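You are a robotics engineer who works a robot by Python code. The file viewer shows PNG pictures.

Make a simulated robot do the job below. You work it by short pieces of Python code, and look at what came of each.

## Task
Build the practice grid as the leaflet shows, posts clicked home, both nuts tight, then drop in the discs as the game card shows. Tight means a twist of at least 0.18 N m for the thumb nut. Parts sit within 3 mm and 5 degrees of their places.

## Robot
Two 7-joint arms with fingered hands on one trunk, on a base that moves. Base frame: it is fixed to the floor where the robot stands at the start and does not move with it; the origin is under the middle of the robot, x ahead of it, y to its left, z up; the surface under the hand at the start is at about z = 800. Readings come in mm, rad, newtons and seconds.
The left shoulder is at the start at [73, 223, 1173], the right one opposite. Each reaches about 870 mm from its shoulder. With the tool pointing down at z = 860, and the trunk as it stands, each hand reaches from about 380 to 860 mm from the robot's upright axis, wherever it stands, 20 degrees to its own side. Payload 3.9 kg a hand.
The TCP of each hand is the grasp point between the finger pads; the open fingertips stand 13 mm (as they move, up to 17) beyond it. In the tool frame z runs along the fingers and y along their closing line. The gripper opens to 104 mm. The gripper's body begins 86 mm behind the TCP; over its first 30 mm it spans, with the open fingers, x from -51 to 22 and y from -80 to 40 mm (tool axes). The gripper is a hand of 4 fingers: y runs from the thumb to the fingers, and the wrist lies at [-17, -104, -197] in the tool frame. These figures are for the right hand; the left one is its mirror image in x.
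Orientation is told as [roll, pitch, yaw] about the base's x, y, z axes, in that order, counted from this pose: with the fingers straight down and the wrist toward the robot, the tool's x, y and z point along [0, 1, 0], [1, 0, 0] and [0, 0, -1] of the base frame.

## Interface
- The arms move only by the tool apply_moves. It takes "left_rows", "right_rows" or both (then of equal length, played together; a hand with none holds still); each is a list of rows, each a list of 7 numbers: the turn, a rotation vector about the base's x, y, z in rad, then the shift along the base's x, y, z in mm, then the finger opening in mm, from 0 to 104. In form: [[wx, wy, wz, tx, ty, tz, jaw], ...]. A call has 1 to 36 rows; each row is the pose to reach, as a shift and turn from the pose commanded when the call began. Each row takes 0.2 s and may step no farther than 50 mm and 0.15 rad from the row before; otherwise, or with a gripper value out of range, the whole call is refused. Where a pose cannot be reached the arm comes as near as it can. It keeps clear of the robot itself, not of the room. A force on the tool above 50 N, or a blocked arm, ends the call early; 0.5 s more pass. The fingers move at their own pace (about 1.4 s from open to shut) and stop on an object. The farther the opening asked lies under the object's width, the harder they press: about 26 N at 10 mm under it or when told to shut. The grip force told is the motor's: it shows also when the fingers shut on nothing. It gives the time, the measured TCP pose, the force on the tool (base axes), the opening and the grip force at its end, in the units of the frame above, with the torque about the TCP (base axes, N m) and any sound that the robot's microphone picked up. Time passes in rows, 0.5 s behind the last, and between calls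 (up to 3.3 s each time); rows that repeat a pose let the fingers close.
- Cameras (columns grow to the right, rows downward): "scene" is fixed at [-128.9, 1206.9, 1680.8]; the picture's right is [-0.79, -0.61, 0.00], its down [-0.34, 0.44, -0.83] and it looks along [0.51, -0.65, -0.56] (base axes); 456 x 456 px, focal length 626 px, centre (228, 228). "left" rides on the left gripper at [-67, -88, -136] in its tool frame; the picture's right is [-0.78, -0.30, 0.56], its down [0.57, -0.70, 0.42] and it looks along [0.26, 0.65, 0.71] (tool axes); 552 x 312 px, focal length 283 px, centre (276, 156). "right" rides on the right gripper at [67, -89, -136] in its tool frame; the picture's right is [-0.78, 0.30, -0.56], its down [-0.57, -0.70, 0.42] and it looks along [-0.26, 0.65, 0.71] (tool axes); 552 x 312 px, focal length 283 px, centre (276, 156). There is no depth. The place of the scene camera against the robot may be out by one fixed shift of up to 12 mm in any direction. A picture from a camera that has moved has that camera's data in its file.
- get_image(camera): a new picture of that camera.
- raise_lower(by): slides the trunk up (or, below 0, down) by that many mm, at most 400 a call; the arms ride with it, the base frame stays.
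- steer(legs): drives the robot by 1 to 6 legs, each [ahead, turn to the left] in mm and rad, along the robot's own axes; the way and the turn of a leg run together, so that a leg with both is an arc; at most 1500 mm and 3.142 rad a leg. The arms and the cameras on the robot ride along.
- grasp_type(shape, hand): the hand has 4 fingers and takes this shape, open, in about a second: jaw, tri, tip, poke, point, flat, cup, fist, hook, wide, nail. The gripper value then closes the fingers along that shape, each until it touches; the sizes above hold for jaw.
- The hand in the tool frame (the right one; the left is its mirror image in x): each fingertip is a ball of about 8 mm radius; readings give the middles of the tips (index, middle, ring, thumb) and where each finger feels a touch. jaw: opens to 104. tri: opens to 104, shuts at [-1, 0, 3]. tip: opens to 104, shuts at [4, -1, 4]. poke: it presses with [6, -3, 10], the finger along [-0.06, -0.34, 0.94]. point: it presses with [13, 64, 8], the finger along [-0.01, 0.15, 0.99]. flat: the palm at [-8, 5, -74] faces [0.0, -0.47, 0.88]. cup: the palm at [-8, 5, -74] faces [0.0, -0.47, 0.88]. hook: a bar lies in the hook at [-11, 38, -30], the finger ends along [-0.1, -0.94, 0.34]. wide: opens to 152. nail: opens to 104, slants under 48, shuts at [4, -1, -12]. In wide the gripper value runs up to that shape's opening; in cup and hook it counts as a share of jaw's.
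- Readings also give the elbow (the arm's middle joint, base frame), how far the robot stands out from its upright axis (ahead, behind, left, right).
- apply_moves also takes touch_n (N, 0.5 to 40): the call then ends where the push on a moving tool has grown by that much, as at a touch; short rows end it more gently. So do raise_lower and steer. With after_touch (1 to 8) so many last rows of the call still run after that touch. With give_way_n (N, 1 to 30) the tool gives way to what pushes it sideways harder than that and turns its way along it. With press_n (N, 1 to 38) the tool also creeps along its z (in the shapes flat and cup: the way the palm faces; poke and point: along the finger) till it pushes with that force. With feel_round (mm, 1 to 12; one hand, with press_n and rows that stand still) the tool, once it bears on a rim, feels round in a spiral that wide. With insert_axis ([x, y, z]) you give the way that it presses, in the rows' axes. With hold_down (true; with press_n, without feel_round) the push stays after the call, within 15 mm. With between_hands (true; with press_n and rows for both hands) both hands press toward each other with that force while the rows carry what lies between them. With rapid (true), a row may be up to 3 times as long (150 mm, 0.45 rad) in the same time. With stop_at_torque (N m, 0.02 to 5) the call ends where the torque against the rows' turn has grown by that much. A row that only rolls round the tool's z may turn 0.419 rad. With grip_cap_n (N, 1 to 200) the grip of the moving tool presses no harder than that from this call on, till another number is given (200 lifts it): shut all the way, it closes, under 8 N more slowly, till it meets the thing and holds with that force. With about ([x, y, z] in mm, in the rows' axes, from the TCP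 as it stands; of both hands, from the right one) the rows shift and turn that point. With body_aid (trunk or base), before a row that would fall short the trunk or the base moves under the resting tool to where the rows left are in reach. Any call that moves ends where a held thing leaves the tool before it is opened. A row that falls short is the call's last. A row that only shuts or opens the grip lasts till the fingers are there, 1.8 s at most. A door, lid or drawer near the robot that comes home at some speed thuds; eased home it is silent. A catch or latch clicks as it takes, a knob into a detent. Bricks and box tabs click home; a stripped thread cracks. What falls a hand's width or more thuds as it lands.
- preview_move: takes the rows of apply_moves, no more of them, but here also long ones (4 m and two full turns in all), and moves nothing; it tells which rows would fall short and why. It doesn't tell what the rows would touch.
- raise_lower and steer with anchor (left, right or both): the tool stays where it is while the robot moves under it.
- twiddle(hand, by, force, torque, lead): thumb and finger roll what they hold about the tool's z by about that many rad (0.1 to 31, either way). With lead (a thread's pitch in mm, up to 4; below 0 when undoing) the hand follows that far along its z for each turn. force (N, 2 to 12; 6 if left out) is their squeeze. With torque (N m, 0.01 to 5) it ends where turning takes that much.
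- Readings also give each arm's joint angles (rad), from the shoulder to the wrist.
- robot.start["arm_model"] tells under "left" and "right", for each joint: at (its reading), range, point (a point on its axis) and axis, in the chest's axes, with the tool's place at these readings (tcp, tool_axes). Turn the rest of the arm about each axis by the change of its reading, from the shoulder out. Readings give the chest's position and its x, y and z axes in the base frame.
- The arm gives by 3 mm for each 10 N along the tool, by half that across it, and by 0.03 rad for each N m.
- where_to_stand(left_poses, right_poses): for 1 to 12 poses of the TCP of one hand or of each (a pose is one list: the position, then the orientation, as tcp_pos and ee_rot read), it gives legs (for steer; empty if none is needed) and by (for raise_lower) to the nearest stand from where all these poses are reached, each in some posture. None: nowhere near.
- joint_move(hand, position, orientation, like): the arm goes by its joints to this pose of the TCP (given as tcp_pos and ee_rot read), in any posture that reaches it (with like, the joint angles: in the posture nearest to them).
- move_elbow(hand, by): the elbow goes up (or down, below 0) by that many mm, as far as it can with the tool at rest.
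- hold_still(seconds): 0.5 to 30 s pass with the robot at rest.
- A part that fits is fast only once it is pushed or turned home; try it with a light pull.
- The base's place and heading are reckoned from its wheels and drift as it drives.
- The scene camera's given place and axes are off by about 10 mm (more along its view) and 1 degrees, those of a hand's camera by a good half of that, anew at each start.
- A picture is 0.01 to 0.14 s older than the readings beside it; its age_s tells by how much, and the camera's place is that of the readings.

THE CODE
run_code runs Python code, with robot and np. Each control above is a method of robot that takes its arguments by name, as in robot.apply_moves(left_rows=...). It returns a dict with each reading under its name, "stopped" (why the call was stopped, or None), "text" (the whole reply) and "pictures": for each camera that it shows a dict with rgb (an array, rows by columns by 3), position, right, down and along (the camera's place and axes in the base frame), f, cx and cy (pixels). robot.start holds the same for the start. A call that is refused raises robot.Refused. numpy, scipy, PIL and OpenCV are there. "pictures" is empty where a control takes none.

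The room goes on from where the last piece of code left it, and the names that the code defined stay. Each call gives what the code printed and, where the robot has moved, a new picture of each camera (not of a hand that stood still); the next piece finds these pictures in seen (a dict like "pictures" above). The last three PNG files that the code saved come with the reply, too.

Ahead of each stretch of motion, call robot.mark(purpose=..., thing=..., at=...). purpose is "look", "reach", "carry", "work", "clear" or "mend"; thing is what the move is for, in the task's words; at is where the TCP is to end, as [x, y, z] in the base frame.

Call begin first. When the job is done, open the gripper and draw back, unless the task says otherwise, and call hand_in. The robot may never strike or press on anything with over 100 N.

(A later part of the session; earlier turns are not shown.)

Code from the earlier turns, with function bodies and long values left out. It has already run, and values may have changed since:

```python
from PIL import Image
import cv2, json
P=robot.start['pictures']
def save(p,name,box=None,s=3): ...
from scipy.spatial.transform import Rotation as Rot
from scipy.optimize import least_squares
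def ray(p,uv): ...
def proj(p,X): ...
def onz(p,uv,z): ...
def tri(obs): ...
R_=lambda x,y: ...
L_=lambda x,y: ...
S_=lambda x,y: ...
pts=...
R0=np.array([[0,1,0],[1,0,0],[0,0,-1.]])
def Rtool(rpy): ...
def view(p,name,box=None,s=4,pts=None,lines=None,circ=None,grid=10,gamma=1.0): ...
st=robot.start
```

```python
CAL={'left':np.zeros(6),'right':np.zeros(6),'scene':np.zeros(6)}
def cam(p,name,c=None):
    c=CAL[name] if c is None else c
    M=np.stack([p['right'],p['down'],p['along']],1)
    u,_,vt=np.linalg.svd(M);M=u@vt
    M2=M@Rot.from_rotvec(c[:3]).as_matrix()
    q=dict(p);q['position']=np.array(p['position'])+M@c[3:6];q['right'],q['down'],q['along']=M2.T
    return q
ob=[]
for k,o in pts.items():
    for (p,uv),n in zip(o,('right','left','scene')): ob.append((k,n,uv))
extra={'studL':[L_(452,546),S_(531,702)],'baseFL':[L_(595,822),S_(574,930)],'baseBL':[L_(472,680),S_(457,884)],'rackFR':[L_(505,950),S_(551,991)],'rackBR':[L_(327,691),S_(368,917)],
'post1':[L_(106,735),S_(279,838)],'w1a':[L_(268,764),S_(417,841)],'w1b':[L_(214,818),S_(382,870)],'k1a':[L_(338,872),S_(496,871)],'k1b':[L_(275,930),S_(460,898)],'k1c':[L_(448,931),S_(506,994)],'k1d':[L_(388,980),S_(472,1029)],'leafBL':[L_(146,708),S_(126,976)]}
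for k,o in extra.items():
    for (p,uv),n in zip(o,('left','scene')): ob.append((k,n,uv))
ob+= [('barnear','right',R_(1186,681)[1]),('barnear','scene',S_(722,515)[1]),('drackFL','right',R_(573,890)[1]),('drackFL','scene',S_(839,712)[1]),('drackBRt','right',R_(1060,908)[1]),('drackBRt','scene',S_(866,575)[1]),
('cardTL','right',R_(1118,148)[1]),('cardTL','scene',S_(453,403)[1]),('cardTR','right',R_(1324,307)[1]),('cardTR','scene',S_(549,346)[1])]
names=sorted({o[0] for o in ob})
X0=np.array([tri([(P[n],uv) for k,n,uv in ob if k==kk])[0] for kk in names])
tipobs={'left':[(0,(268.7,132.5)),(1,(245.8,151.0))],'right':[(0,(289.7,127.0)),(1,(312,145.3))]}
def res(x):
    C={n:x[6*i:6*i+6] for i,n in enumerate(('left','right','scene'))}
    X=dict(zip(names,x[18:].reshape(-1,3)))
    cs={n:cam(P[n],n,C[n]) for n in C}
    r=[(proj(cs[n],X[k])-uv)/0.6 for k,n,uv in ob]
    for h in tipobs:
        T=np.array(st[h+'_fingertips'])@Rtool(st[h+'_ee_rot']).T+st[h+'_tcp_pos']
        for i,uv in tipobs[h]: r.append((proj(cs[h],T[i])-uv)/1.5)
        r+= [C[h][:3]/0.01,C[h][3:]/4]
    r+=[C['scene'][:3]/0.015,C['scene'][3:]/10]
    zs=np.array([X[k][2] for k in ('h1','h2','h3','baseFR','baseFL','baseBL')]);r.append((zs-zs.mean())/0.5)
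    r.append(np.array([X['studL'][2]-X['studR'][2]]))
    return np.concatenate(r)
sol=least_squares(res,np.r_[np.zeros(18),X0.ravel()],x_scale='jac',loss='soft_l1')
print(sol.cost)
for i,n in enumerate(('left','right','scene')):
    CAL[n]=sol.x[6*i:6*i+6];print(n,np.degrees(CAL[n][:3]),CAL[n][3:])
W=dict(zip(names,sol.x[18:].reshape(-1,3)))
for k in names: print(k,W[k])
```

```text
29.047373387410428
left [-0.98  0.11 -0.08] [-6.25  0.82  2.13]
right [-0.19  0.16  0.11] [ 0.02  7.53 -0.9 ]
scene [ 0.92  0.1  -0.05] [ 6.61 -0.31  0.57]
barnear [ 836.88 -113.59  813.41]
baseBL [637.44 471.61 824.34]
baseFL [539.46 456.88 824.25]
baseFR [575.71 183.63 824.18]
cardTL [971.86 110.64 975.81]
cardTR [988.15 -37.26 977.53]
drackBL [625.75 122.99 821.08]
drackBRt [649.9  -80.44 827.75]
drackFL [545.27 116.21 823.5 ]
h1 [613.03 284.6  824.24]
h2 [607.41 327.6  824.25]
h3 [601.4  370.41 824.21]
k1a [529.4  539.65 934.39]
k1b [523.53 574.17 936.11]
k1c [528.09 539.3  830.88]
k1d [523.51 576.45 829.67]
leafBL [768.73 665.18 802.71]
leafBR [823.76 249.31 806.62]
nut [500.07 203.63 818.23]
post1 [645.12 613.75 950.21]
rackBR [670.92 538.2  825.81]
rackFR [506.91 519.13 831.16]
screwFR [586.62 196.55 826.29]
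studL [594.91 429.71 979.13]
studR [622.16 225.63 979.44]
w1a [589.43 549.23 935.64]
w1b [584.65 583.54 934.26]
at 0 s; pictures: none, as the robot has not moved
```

```python
import pickle,time
FR=[]   # frames: dict(name, pic, reading)
LAST=dict(st)
def keep(r,tag=''):
    global LAST
    for k,v in r.items():
        if k not in('pictures',): LAST[k]=v
    for n,p in (r.get('pictures') or {}).items():
        FR.append(dict(n=n,p=p,r={k:v for k,v in LAST.items() if k not in('pictures','text','arm_model')},tag=tag))
    return r
keep(st,'start')
CMD={h:dict(p=np.array(st[h+'_tcp_pos'],float),R=Rot.from_euler('xyz',[0,0,0]),jaw=104.) for h in('left','right')}
def show(r,h):
    ks=['t','stopped']+[k for k in r if k.startswith(h+'_') and 'joint' not in k and 'shape' not in k]
    print({k:r[k] for k in ks if k in r})
    ex=[l for l in r['text'].split('\n') if not any(l.startswith(a) for a in('left_','right_','t:','trunk','robot x','stands','chest'))]
    print(' | '.join(ex))
def path(h,wps,step=40,rstep=0.11,ease=True,n=None):
    """wps: list of (pos, rpy or None, jaw or None); returns absolute poses"""
    c=CMD[h];ps=[c['p']];Rs=[c['R']];js=[c['jaw']]
    for w in wps:
        ps.append(np.array(w[0],float))
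        o=w[1] if len(w)>1 else None
        Rs.append(Rs[-1] if o is None else (o if isinstance(o,Rot) else Rot.from_euler('xyz',o)))
        js.append(js[-1] if len(w)<3 or w[2] is None else w[2])
    L=[max(np.linalg.norm(ps[i+1]-ps[i])/step,(Rs[i+1]*Rs[i].inv()).magnitude()/rstep,1e-3) for i in range(len(wps))]
    S=np.r_[0,np.cumsum(L)]
    if n is None: n=max(1,int(np.ceil(S[-1]))+(2 if ease and S[-1]>1 else 0))
    if ease and n>=3:
        v=np.ones(n);v[0]=.5;v[-1]=.35
        if n>=5: v[-2]=.75
    else: v=np.ones(n)
    ss=np.cumsum(v)/v.sum()*S[-1]
    out=[]
    for s in ss:
        i=min(np.searchsorted(S,s-1e-9,side='left')-1,len(L)-1);i=max(i,0);f=(s-S[i])/L[i]
        out.append((ps[i]+f*(ps[i+1]-ps[i]),Rot.from_rotvec(f*(Rs[i+1]*Rs[i].inv()).as_rotvec())*Rs[i],js[i]+f*(js[i+1]-js[i])))
    return out
def rows(h,poses):
    c=CMD[h]
    return [[float(x) for x in np.r_[(R*c['R'].inv()).as_rotvec(),p-c['p'],j]] for p,R,j in poses]
def play(poses,tag='',quiet=False,**kw):
    n=max(len(v) for v in poses.values())
    poses={h:v+[v[-1]]*(n-len(v)) for h,v in poses.items()}
    r=robot.apply_moves(**{h+'_rows':rows(h,v) for h,v in poses.items()},**kw)
    for h,v in poses.items():
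        if r['stopped'] or 'press_n' in kw or 'give_way_n' in kw:
            CMD[h]=dict(p=np.array(r[h+'_tcp_pos'],float),R=v[-1][1],jaw=v[-1][2])
        else: CMD[h]=dict(p=v[-1][0],R=v[-1][1],jaw=v[-1][2])
    keep(r,tag)
    if not quiet:
        for h in poses: show(r,h); print('cmd',CMD[h]['p'],'pics',[(i,f['n']) for i,f in enumerate(FR) if i>=len(FR)-len(r['pictures'])])
    return r
def go(h,wps,tag='',step=40,rstep=0.11,ease=True,n=None,**kw):
    return play({h:path(h,wps,step,rstep,ease,n)},tag,**kw)
def shape(h,s):
    r=robot.grasp_type(shape=s,hand=h);keep(r);CMD[h]['jaw']=152. if s=='wide' else 104.;show(r,h);return r
robot.mark(purpose='reach',thing='first post',at=[645,612,945])
shape('left','tip')
r=go('left',[([545,560,1100],[0,0,0.08],70)],'approach1')
```

```text
{'t': 0.9, 'stopped': None, 'left_tcp_pos': [413.6, 459.9, 1187.1], 'left_ee_rot': [0.001, -0.002, 0.0], 'left_force': [0.6, -0.3, -0.3], 'left_torque': [-0.02, 0.03, 0.04], 'left_opening': 98.3, 'left_gripper_force': 0.0, 'left_fingertips': [[-11.4, 57.7, 3.8], [10.8, -3.3, -40.5], [30.0, -7.2, -49.2], [0.0, -59.6, 0.4]], 'left_elbow': [124.5, 494.8, 1087.5]}

{'t': 2.8, 'stopped': None, 'left_tcp_pos': [542.5, 560.5, 1099.7], 'left_ee_rot': [0.001, 0.001, 0.076], 'left_force': [-0.8, -0.7, 0.4], 'left_torque': [0.0, 0.0, -0.02], 'left_opening': 66.1, 'left_gripper_force': 0.0, 'left_fingertips': [[-9.7, 39.2, 4.6], [10.8, -3.0, -47.1], [29.6, -6.9, -55.2], [0.6, -40.3, 2.8]], 'left_elbow': [134.7, 502.6, 1123.9]}
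left joints allow a turn about the tool's z of: [1.396, -2.793]
cmd [ 545.  560. 1100.] pics []
at 3 s; pictures: scene, left
```

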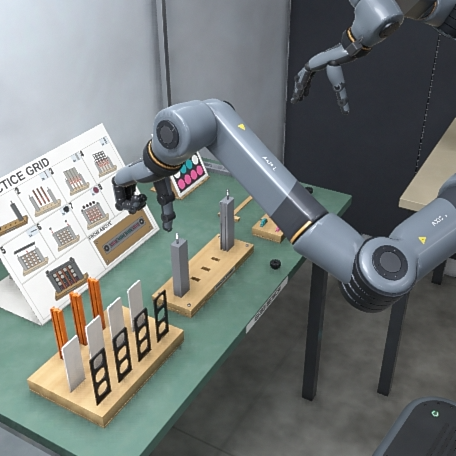

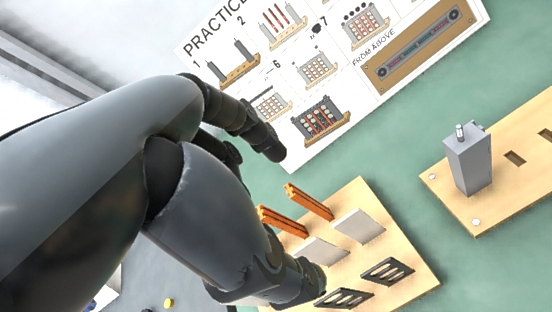

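```python
g=robot.get_image(camera='left');print({k:v for k,v in g.items() if k!='pictures'})
p=g['pictures']['left'];print({k:v for k,v in p.items() if k!='rgb'});print({k:v for k,v in seen['left'].items() if k!='rgb'})
print(np.abs(p['rgb'].astype(int)-seen['left']['rgb']).mean())
def snap(*ns,tag='',k=4):
    out=[]
    for n in ns:
        ims=[];
        for i in range(k):
            g=robot.get_image(camera=n);p=dict(g['pictures'][n]);ims.append(p['rgb'].astype(float))
        p['rgb']=np.round(np.mean(ims,0)).astype(np.uint8)
        FR.append(dict(n=n,p=p,r={k_:v for k_,v in LAST.items() if k_ not in('pictures','text','arm_model')},tag=tag));out.append(len(FR)-1)
    print('frames',dict(zip(ns,out)))
    return out if len(out)>1 else out[0]
i=snap('left',tag='approach1');snap('scene')
def mount(i):
    f=FR[i];h=f['n'];p=f['p'];Rt=Rtool(f['r'][h+'_ee_rot']);tp=np.array(f['r'][h+'_tcp_pos'])
    return Rt.T@(p['position']-tp),Rt.T@np.stack([p['right'],p['down'],p['along']],1)
np.set_printoptions(precision=3)
print(mount(2),mount(i))
view(FR[i]['p'],'a.png',box=(240,160,450,312),s=6)
view(FR[i]['p'],'b.png',box=(400,80,552,260),s=7)
view(FR[i]['p'],'c.png',box=(170,0,500,180),s=4)
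```

```text
{'stopped': None, 'text': 'taken', 'taken': ''}
{'position': array([ 460. ,  485.1, 1236.2]), 'right': array([-0.24, -0.8 , -0.56]), 'down': array([-0.74,  0.52, -0.42]), 'along': array([ 0.63,  0.32, -0.71]), 'f': 283.4, 'cx': 276.0, 'cy': 156.0, 'age_s': 0.102}
{'position': array([ 460. ,  485.1, 1236.2]), 'right': array([-0.24, -0.8 , -0.56]), 'down': array([-0.74,  0.52, -0.42]), 'along': array([ 0.63,  0.32, -0.71]), 'f': 283.4, 'cx': 276.0, 'cy': 156.0, 'age_s': 0.102}
1.93723677691069
frames {'left': 3}
frames {'scene': 4}
(array([ -68.964,  -88.528, -136.146]), array([[-0.775,  0.575,  0.263],
       [-0.3  , -0.701,  0.647],
       [ 0.556,  0.422,  0.716]])) (array([ -68.782,  -88.123, -136.481]), array([[-0.776,  0.571,  0.267],
       [-0.294, -0.703,  0.648],
       [ 0.557,  0.425,  0.714]]))
at 3 s; pictures: a.png, b.png, c.png
```

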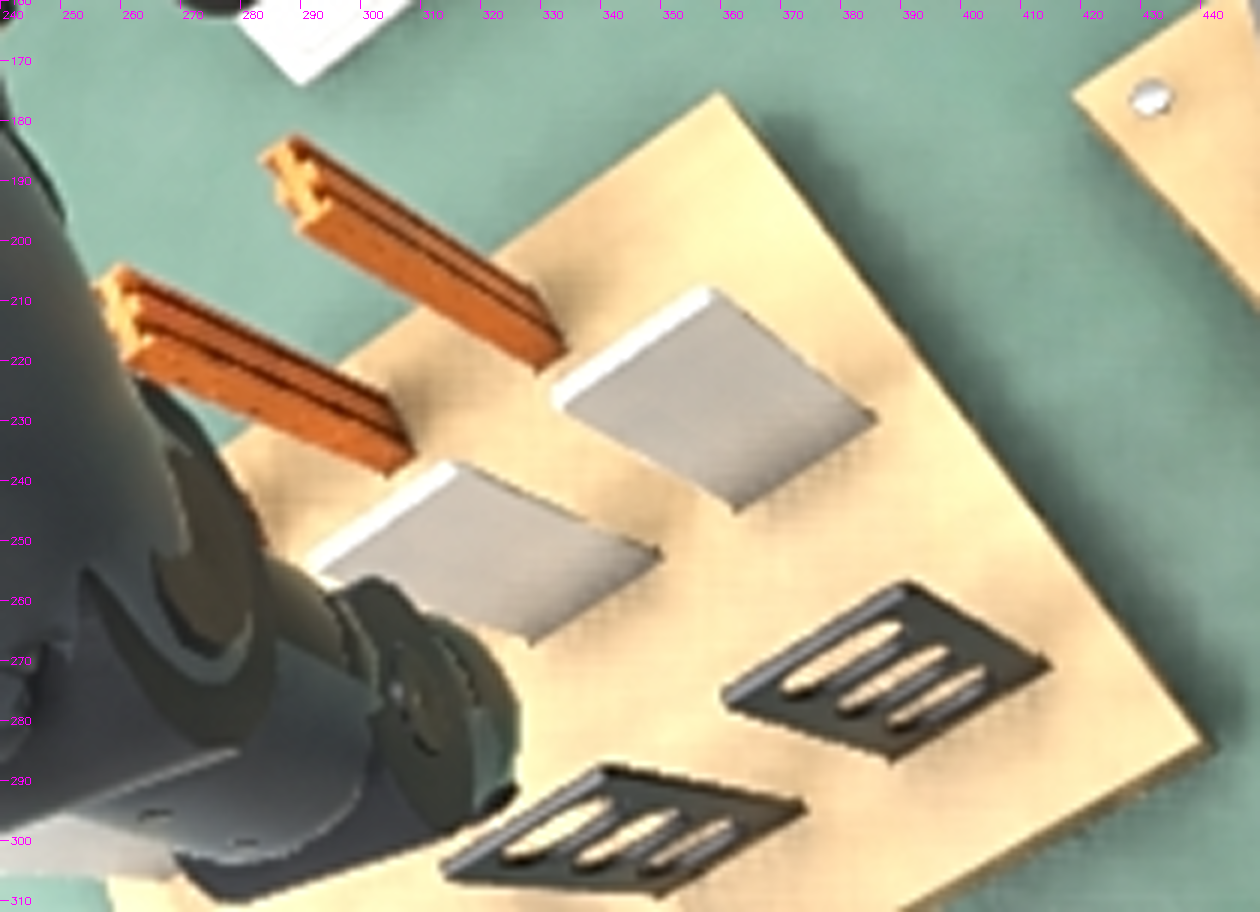

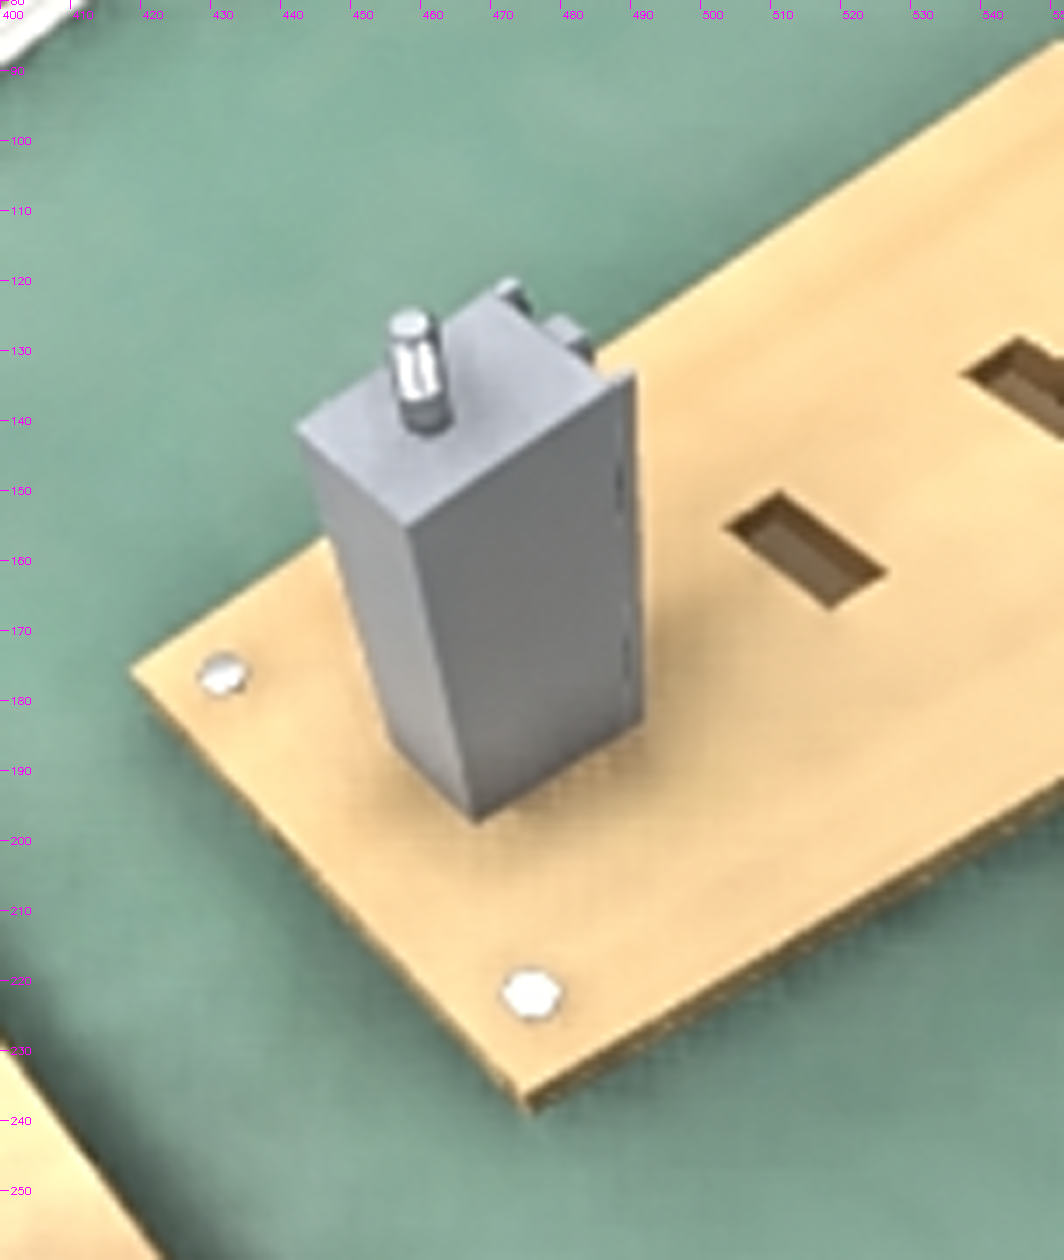

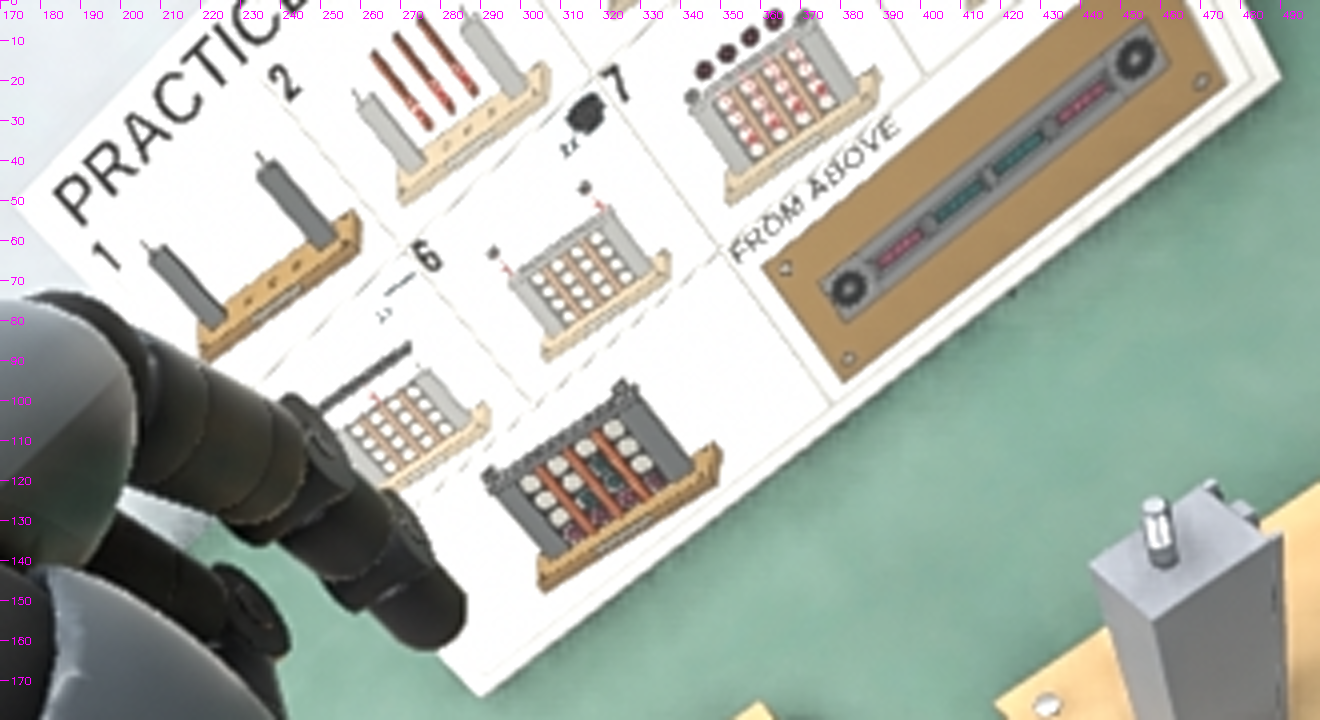

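```python
src=r'''
import numpy as np, cv2
from scipy.optimize import least_squares
from scipy.ndimage import map_coordinates, gaussian_filter
from scipy.spatial.transform import Rotation as Rot
def Rz(a): return np.array([[np.cos(a),-np.sin(a),0],[np.sin(a),np.cos(a),0],[0,0,1.]])
def Bf(m,a,b,z): return np.array([m['Bx'],m['By'],m['Bz']])+Rz(m['Bpsi'])@np.array([a,b,z],float)
def Kf(m,a,b,z): return np.array([m['Kx'],m['Ky'],m['Kz']])+Rz(m['Kpsi'])@np.array([a,b,z],float)
'''
exec(src)
M=dict(Bx=607.4,By=327.6,Bz=824.2,Bpsi=0.135,La=50,Lb=138,p=43.5,ha=11,hb=5,e0=82,e1=116,ea=12,H=135,sb=103,sH=155,sa_=39,sb_=127,
 Kx=507,Ky=519,Kz=828,Kpsi=0.115,KA=165,KB=235,pa=148,pb=78,pp=50,pH=122,pw=5,pd=11,wa=84,wb=38,ww=18,wH=107,wt=1.5,ka=24,kb=35,kH=107,kp=50)
PT={}
PT['baseBL']=lambda m:Bf(m,m['La'],m['Lb'],0);PT['baseFL']=lambda m:Bf(m,-m['La'],m['Lb'],0)
PT['baseBR']=lambda m:Bf(m,m['La'],-m['Lb'],0);PT['baseFR']=lambda m:Bf(m,-m['La'],-m['Lb'],0)
for nm,(sa,sb) in dict(BL=(1,1),FL=(-1,1),BR=(1,-1),FR=(-1,-1)).items():
    PT['screw'+nm]=lambda m,sa=sa,sb=sb:Bf(m,sa*m['sa_'],sb*m['sb_'],1.5)
    for k in (1,2,3): PT['h%d'%k+nm]=lambda m,sa=sa,sb=sb,k=k:Bf(m,sa*m['ha'],(k-2)*m['p']+sb*m['hb'],0)
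    for k in (1,2,3):
        PT['p%dt'%k+nm]=lambda m,sa=sa,sb=sb,k=k:Kf(m,m['pa']+sa*m['pd'],m['pb']+(k-1)*m['pp']+sb*m['pw'],m['pH'])
        PT['p%db'%k+nm]=lambda m,sa=sa,sb=sb,k=k:Kf(m,m['pa']+sa*m['pd'],m['pb']+(k-1)*m['pp']+sb*m['pw'],0)
    for k in (1,2,3,4):
      for c in 'wk':
        PT[c+'%dt'%k+nm]=lambda m,sa=sa,sb=sb,k=k,c=c:Kf(m,m[c+'a']+sa*m['wt'],m[c+'b']+(k-1)*m['kp']+sb*m['ww'],m[c+'H'])
        PT[c+'%db'%k+nm]=lambda m,sa=sa,sb=sb,k=k,c=c:Kf(m,m[c+'a']+sa*m['wt'],m[c+'b']+(k-1)*m['kp']+sb*m['ww'],0)
for k in (1,2,3): PT['h%d'%k]=lambda m,k=k:Bf(m,0,(k-2)*m['p'],0)
for sd,sg in (('L',1),('R',-1)):
    PT['stud'+sd]=lambda m,sg=sg:Bf(m,0,sg*m['sb'],m['sH']);PT['studb'+sd]=lambda m,sg=sg:Bf(m,0,sg*m['sb'],m['H'])
    for tb,zz in (('t',1),('b',0)):
        for fb,sa in (('F',-1),('B',1)):
            for io in 'io': PT['e'+sd+tb+fb+io]=lambda m,sg=sg,zz=zz,sa=sa,io=io:Bf(m,sa*m['ea'],sg*m['e0' if io=='i' else 'e1'],zz*m['H'])
PT['rackFR']=lambda m:Kf(m,0,0,0);PT['rackBR']=lambda m:Kf(m,m['KA'],0,0);PT['rackFL']=lambda m:Kf(m,0,m['KB'],0);PT['rackBL']=lambda m:Kf(m,m['KA'],m['KB'],0)
OB=[]
def add(i,box,s,d,sig=0.4):
    for k,v in d.items(): OB.append((i,k,np.array([box[0]+v[0]/s,box[1]+v[1]/s]),sig))
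print([(i,f['n']) for i,f in enumerate(FR)])
add(3,(400,80),7,dict(baseBL=(130,671),screwBL=(223,675),screwFL=(532,993),baseFL=(527,1098),eLtBo=(296,427),eLtFo=(408,528),eLbFo=(474,826),eLbBo=(393,745),eLbFi=(644,721),studL=(410,324),studbL=(428,420),h3BL=(724,527),h3BR=(779,490),h3FR=(889,572),h3FL=(830,610),h2BL=(961,374),h2BR=(1019,336)))
add(3,(240,160),6,dict(rackBR=(720,91),rackFR=(1206,742),p1tBR=(297,135),p1tBL=(260,158),p1tFL=(301,232),p1tFR=(334,207),p1bFL=(538,375),p1bFR=(570,352),p2tBR=(123,264),p2tFL=(130,360),p2tFR=(160,337),p2bFL=(387,478),p2bFR=(418,455),w1tFR=(721,292),w1tFL=(557,410),w1bFL=(737,513),w1bFR=(876,420),w2bFR=(661,556),w2bFL=(531,645),k1tBR=(903,580),k1tFL=(725,708),k1bFL=(892,765),k1bFR=(1050,665),k2bFR=(806,810),k2bFL=(660,897),leafBL=(302,86)),0.6)
add(3,(170,0),4,dict(leafBR=(1282,78),lf1=(786,268),lf2=(848,358),lf3=(1202,81),lf4=(848,289),lf5=(1134,60)))
add(2,(170,0),6,dict(leafBR=(1302,352),lf1=(804,573),lf2=(886,664),lf3=(1217,362),lf4=(877,591),lf5=(1145,343),lf6=(1140,259),leafBL=(521,1062),studL=(986,820),eLtBo=(962,873),eLtFo=(1008,920),eLbFo=(1174,1090),eLbFi=(1251,1025),screwBL=(1055,1019),baseBL=(1006,1020),h3=(1332,924)))
add(2,(220,0),4,dict(studR=(911,148),baseFR=(1130,397),h1=(842,489),h2=(763,553),screwFR=(1079,400),screwFL=(595,789),baseFL=(597,823),rackFR=(505,950),rackBR=(327,691),eRtFo=(972,184),eRbFo=(995,388),eRbFi=(932,440),nut=(1240,560),drackBL=(1177,243)),0.6)
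add(2,(190,90),6,dict(w1bFR=(760,711),k1bFR=(853,857),k1bFL=(762,931),p1tBR=(338,535),w1tFR=(592,607),w1tFL=(499,694)),0.7)
add(1,(0,0),4,dict(studR=(517,370),baseFR=(465,735),baseBR=(585,549),h1=(288,520),h2=(166,461),h3=(35,399),nut=(266,876),screwFR=(454,693),screwBR=(546,553),leafBR=(655,318),drackBL=(668,725),lf2=(277,47),lf3=(623,258),lf6=(667,174),lf4=(333,20),lf5=(614,196),eRtFo=(523,457),eRtBo=(552,415),eRbFo=(462,623),eRbFi=(378,586),drackFL=(573,890),drackBRt=(1060,908),barnear=(1186,681),cardTL=(1118,148),cardTR=(1324,307)),0.6)
add(0,(0,0),3,dict(studR=(684,571),studL=(531,703),baseFR=(762,738),baseFL=(574,930),baseBL=(457,884),h1=(646,777),h2=(617,806),h3=(586,836),nut=(826,787),screwFR=(741,736),screwFL=(567,915),leafBR=(480,686),leafBL=(126,976),drackBL=(756,686),drackFL=(839,712),drackBRt=(866,575),barnear=(722,515),cardTL=(453,403),cardTR=(549,346)),0.6)
add(0,(20,260),7,dict(rackFR=(1146,492),rackFL=(585,1102),rackBL=(50,838),k1bFL=(966,580),k1bFR=(1043,497),k2bFL=(833,715),k2bFR=(918,628),k3bFL=(694,862),k3bFR=(786,768),k4bFL=(541,1020),k4bFR=(639,917),w4bFL=(356,930),w4bFR=(458,830),k1tFR=(1019,210),k2tFR=(887,338),k3tFR=(743,473),k4tFR=(590,615),w1tFR=(840,143),w2tFR=(708,261),w3tFR=(558,388),w4tFR=(400,528),p2bFL=(458,600),eLbFo=(1128,265),eLbFi=(1187,208),eLbBo=(1077,243)),0.6)
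add(0,(0,110),7,dict(lf4=(746,967),lf5=(992,780),lf2=(753,1057),lf1=(679,926),lf3=(1050,820),lf6=(990,705)),0.6)
TIP=[(2,0,(268.7,132.5)),(2,1,(245.8,151.0)),(1,0,(289.7,127.0)),(1,1,(312,145.3)),(3,0,(276.0,151.6))]
def fcam(i,C=None,D=None):
    f=FR[i];c=(CAL if C is None else C)[f['n']].copy()
    d=(DP if D is None else D).get(i)
    if d is not None: c=c+d
    return cam(f['p'],f['n'],c)
DP={}
def toolpose(i):
    f=FR[i];h=f['n'];return np.array(f['r'][h+'_tcp_pos']),Rtool(f['r'][h+'_ee_rot'])
def BA(extra=None,sp=0.3,sr=0.001,verbose=True):
    global M,W
    mk=list(M);free=sorted({k for i,k,uv,s in OB if k not in PT and sum(o[1]==k for o in OB)>1})
    obs=[o for o in OB if o[1] in PT or o[1] in free]
    fr=sorted({o[0] for o in obs if FR[o[0]]['n']!='scene'})
    X0=[W[k] if k in W else tri([(fcam(i),uv) for i,kk,uv,s in OB if kk==k])[0] for k in free]
    x0=np.r_[np.concatenate([CAL[n] for n in CAL]),[M[k] for k in mk],np.ravel(X0),np.concatenate([DP.get(i,np.zeros(6)) for i in fr])]
    def un(x):
        C={n:x[6*i:6*i+6] for i,n in enumerate(CAL)};m=dict(zip(mk,x[18:18+len(mk)]));o=18+len(mk)
        X=dict(zip(free,x[o:o+3*len(free)].reshape(-1,3)));D=dict(zip(fr,x[o+3*len(free):].reshape(-1,6)))
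        return C,m,X,D
    def res(x):
        C,m,X,D=un(x);cs={i:fcam(i,C,D) for i in {o[0] for o in obs}}
        r=[(proj(cs[i],PT[k](m) if k in PT else X[k])-uv)/s for i,k,uv,s in obs]
        for i,j,uv in TIP:
            tp,Rt=toolpose(i);r.append((proj(cs[i],tp+Rt@np.array(FR[i]['r'][FR[i]['n']+'_fingertips'][j]))-uv)/1.2)
        for h in('left','right'): r+=[C[h][:3]/0.01,C[h][3:]/5]
        r+=[C['scene'][:3]/0.015,C['scene'][3:]/10]
        for d in D.values(): r+=[d[:3]/sr,d[3:]/sp]
        r.append(np.array([(m[k]-M[k])/30 for k in mk]))
        if extra: r.append(np.array(extra(m,X,C)))
        return np.concatenate(r)
    s=least_squares(res,x0,x_scale='jac',loss='soft_l1',f_scale=1.5,max_nfev=30)
    C,m,X,D=un(s.x);CAL.update(C);M=m;W.update(X);DP.update(D)
    if verbose:
        print('cost',s.cost,len(s.fun))
        for n in CAL: print(n,np.degrees(CAL[n][:3]),CAL[n][3:])
        print({k:round(float(v),3 if 'psi' in k else 1) for k,v in M.items()})
        print({k:np.round(v,1).tolist() for k,v in X.items()});print({i:np.round(np.r_[d[:3]*1000,d[3:]],2).tolist() for i,d in D.items()})
        print('outl',[(o[0],o[1],np.round(s.fun[2*j:2*j+2]*o[3],1).tolist()) for j,o in enumerate(obs) if np.linalg.norm(s.fun[2*j:2*j+2])>2.5])
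    return s
s=BA()
```

```text
[(0, 'scene'), (1, 'right'), (2, 'left'), (3, 'left'), (4, 'scene')]
cost 56.01412740009245 404
left [-0.763 -0.2   -0.238] [-4.329  2.73  -0.698]
right [0.122 0.46  0.087] [-1.219  8.66  -3.112]
scene [ 1.248 -0.36   0.245] [17.784  7.025  0.547]
{'Bx': 608.0, 'By': 327.8, 'Bz': 825.3, 'Bpsi': 0.139, 'La': 50.3, 'Lb': 139.2, 'p': 43.4, 'ha': 10.6, 'hb': 5.2, 'e0': 82.3, 'e1': 114.6, 'ea': 10.0, 'H': 129.6, 'sb': 102.6, 'sH': 155.0, 'sa_': 37.8, 'sb_': 127.5, 'Kx': 505.5, 'Ky': 519.2, 'Kz': 832.0, 'Kpsi': 0.143, 'KA': 175.5, 'KB': 249.4, 'pa': 151.0, 'pb': 75.6, 'pp': 49.0, 'pH': 118.1, 'pw': 4.7, 'pd': 10.4, 'wa': 85.2, 'wb': 35.3, 'ww': 19.1, 'wH': 104.1, 'wt': 1.0, 'ka': 25.3, 'kb': 35.6, 'kH': 103.3, 'kp': 60.0}
{'barnear': [840.8, -114.8, 815.0], 'cardTL': [972.5, 111.4, 980.0], 'cardTR': [989.8, -37.0, 981.7], 'drackBL': [627.3, 123.0, 822.1], 'drackBRt': [652.5, -81.5, 828.1], 'drackFL': [546.6, 116.1, 823.8], 'leafBL': [768.2, 666.0, 805.9], 'leafBR': [825.7, 249.9, 808.3], 'lf1': [832.6, 446.5, 869.6], 'lf2': [808.7, 443.3, 825.6], 'lf3': [831.2, 277.1, 826.4], 'lf4': [823.2, 429.2, 847.3], 'lf5': [841.5, 295.5, 847.6], 'lf6': [855.2, 280.6, 868.8], 'nut': [501.0, 203.6, 818.6]}
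{1: [0.02, 0.07, 0.02, -0.0, 0.02, -0.01], 2: [-0.12, -1.19, -0.49, -0.18, -0.03, -0.06], 3: [0.02, 1.12, 0.44, 0.16, 0.04, 0.06]}
outl []
at 3 s; pictures: none, as the robot has not moved
```

```python
def tcp_for(point,rpy,off):
    R=(rpy if isinstance(rpy,Rot) else Rot.from_euler('xyz',rpy)).as_matrix()@R0
    return np.asarray(point,float)-R@np.asarray(off,float)
top=Kf(M,M['pa'],M['pb'],M['pH']);print(top)
rp=[0,0,0.34]
r=go('left',[(tcp_for(top+[0,0,24],rp,[-4,-1,4]),rp,38)],'pre1')
i=snap('left',tag='pre1');snap('scene')
print(mount(i))
def overlay(i,name,box,s=6,keys=None,tips=True,gamma=1.0,extra=None):
    c=fcam(i);ps=[proj(c,PT[k](M)) for k in (keys or [])]
    cr=None
    if tips and FR[i]['n']!='scene':
        tp,Rt=toolpose(i);X=np.array(FR[i]['r'][FR[i]['n']+'_fingertips'])@Rt.T+tp
        cr=[(proj(c,x),8*c['f']/((x-c['position'])@c['along'])) for x in X]
    view(FR[i]['p'],name,box,s,pts=ps,circ=cr,gamma=gamma,lines=extra)
overlay(i,'a.png',(230,140,450,312),6,[k for k in PT if k[:2] in('p1','p2','w1','ra')])
overlay(i,'b.png',(400,0,552,312),4,[k for k in PT if k[:2] in('ba','sc','eL','st','h3')])
```

```text
[644.153 615.428 950.096]
{'t': 4.7, 'stopped': None, 'left_tcp_pos': [642.5, 617.5, 976.9], 'left_ee_rot': [-0.001, -0.001, 0.338], 'left_force': [-0.3, -0.6, 0.3], 'left_torque': [0.03, 0.0, 0.02], 'left_opening': 35.4, 'left_gripper_force': 0.1, 'left_fingertips': [[-8.8, 21.3, 4.4], [10.8, -3.0, -47.1], [29.6, -6.9, -55.2], [0.0, -26.7, 2.4]], 'left_elbow': [222.8, 462.6, 1100.3]}
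left joints allow a turn about the tool's z of: [0.524, -1.396]
cmd [643.762 619.532 978.096] pics []
frames {'left': 5}
frames {'scene': 6}
(array([ -67.583,  -90.242, -136.723]), array([[-0.776,  0.572,  0.265],
       [-0.297, -0.702,  0.647],
       [ 0.557,  0.423,  0.715]]))
at 5 s; pictures: scene, left, a.png, b.png
```

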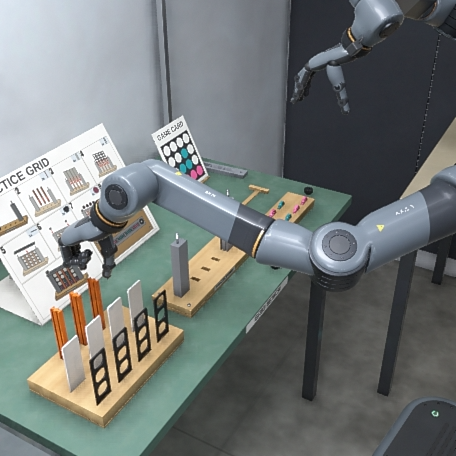

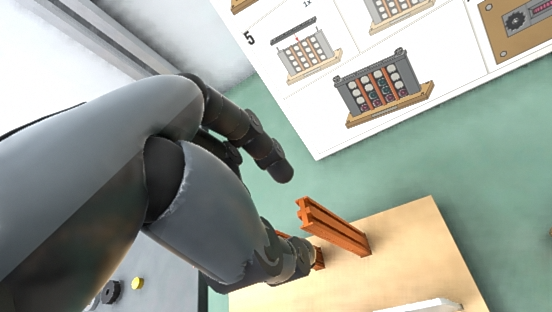

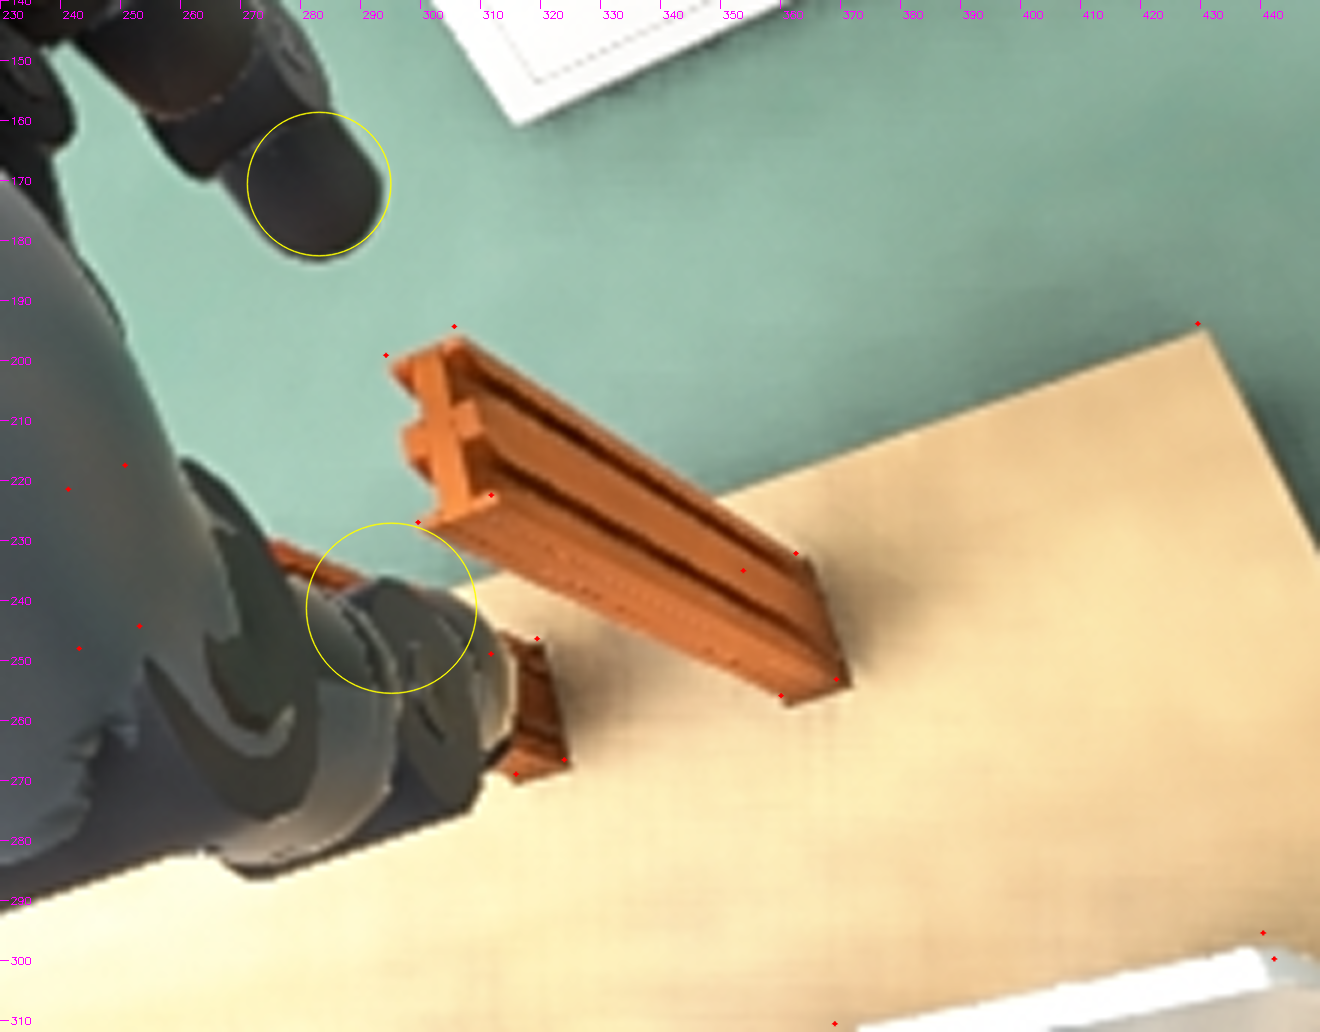

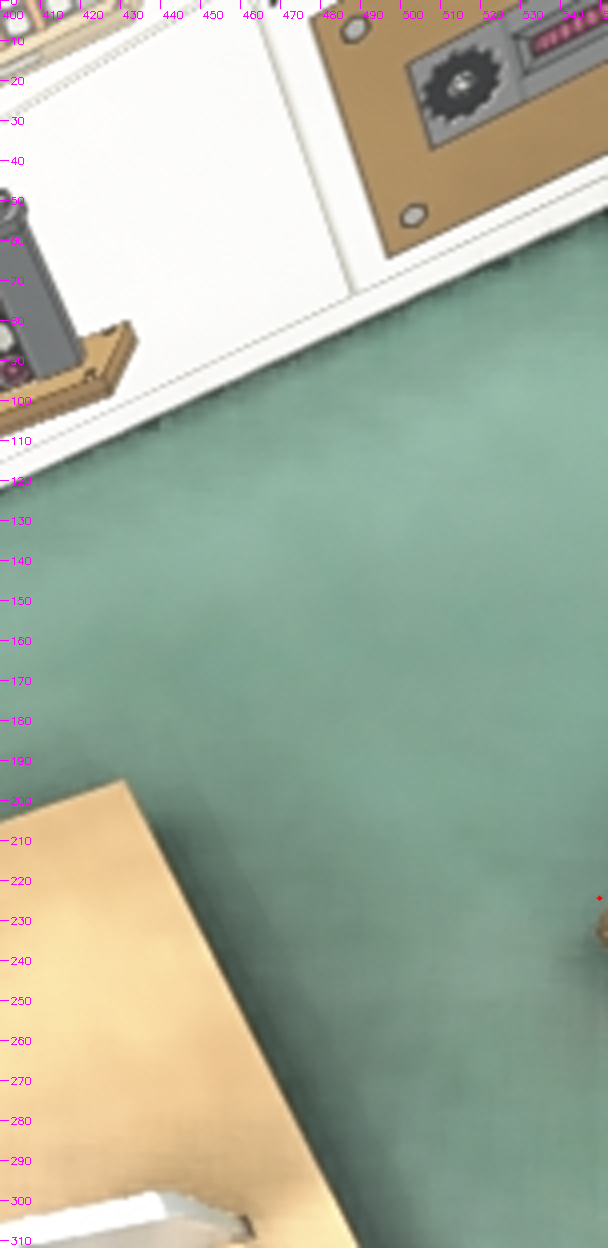

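```python
MNT={'left':mount(2),'right':mount(1)}
def toolpose(i):
    f=FR[i];h=f['n'];p=f['p'];t,Mm=MNT[h]
    Rt=np.stack([p['right'],p['down'],p['along']],1)@np.linalg.inv(Mm)
    u,_,vt=np.linalg.svd(Rt);Rt=u@vt
    return np.array(p['position'])-Rt@t,Rt
def rpy(Rt): return Rot.from_matrix(Rt@R0.T).as_euler('xyz')
for i in (2,3,5): t,Rt=toolpose(i);print(t,rpy(Rt))
add(5,(230,140),6,dict(leafBL=(517,128),rackBR=(1208,328),p1tBR=(464,335),p1tBL=(388,367),p1tFL=(424,530),p1tFR=(499,500),p1bFL=(788,707),p1bFR=(851,687),p1bBR=(808,558),p2bFL=(518,785),p2bFR=(571,768),p2bBR=(543,643)),0.6)
add(5,(400,0),4,dict(lf1=(355,28),lf2=(414,216),lf4=(461,85)))
TIP.append((5,0,(281.7,172.3)))
s=BA()
view(FR[5]['p'],'a.png',(285,188,335,238),20,grid=5)
view(FR[3]['p'],'b.png',(460,110,500,150),20,grid=5)
view(FR[6]['p'],'c.png',(140,105,330,250),7)
```

```text
[ 413.7  459.9 1187.1] [ 0.001 -0.002 -0.   ]
[ 542.967  561.237 1100.374] [ 0.001 -0.002  0.081]
[640.29  618.573 977.649] [-0.    -0.003  0.341]
cost 63.242388851334944 442
left [-0.735 -0.172 -0.195] [-4.716  2.989 -2.082]
right [0.091 0.393 0.111] [-1.24   8.659 -4.838]
scene [ 1.249 -0.274  0.284] [17.335  5.517  5.103]
{'Bx': 605.6, 'By': 327.8, 'Bz': 828.5, 'Bpsi': 0.137, 'La': 50.1, 'Lb': 138.5, 'p': 43.2, 'ha': 10.5, 'hb': 5.2, 'e0': 82.0, 'e1': 114.1, 'ea': 9.9, 'H': 129.1, 'sb': 102.2, 'sH': 154.4, 'sa_': 37.6, 'sb_': 126.9, 'Kx': 503.8, 'Ky': 518.3, 'Kz': 835.4, 'Kpsi': 0.141, 'KA': 174.5, 'KB': 248.1, 'pa': 149.6, 'pb': 74.9, 'pp': 49.0, 'pH': 118.0, 'pw': 5.0, 'pd': 10.3, 'wa': 84.7, 'wb': 35.2, 'ww': 19.0, 'wH': 103.6, 'wt': 1.0, 'ka': 25.2, 'kb': 35.4, 'kH': 102.8, 'kp': 59.7}
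{'barnear': [836.0, -112.2, 818.8], 'cardTL': [967.5, 112.2, 982.6], 'cardTR': [984.2, -35.1, 984.4], 'drackBL': [624.5, 123.9, 825.4], 'drackBRt': [649.4, -79.5, 831.4], 'drackFL': [544.3, 117.1, 827.0], 'leafBL': [764.5, 664.3, 810.0], 'leafBR': [821.8, 250.2, 811.8], 'lf1': [829.1, 445.8, 872.6], 'lf2': [804.6, 442.4, 829.4], 'lf3': [827.3, 277.2, 829.9], 'lf4': [819.1, 428.4, 851.0], 'lf5': [837.6, 295.5, 850.9], 'lf6': [851.2, 280.6, 872.0], 'nut': [499.0, 204.2, 821.8]}
{1: [0.02, 0.06, 0.02, -0.0, 0.02, -0.01], 2: [-0.19, -1.01, -0.43, -0.12, -0.05, -0.03], 3: [-0.06, 2.58, 0.37, 0.25, 0.06, -0.07], 5: [0.16, -0.52, 0.01, -0.12, -0.0, 0.1]}
outl []
at 5 s; pictures: a.png, b.png, c.png
```

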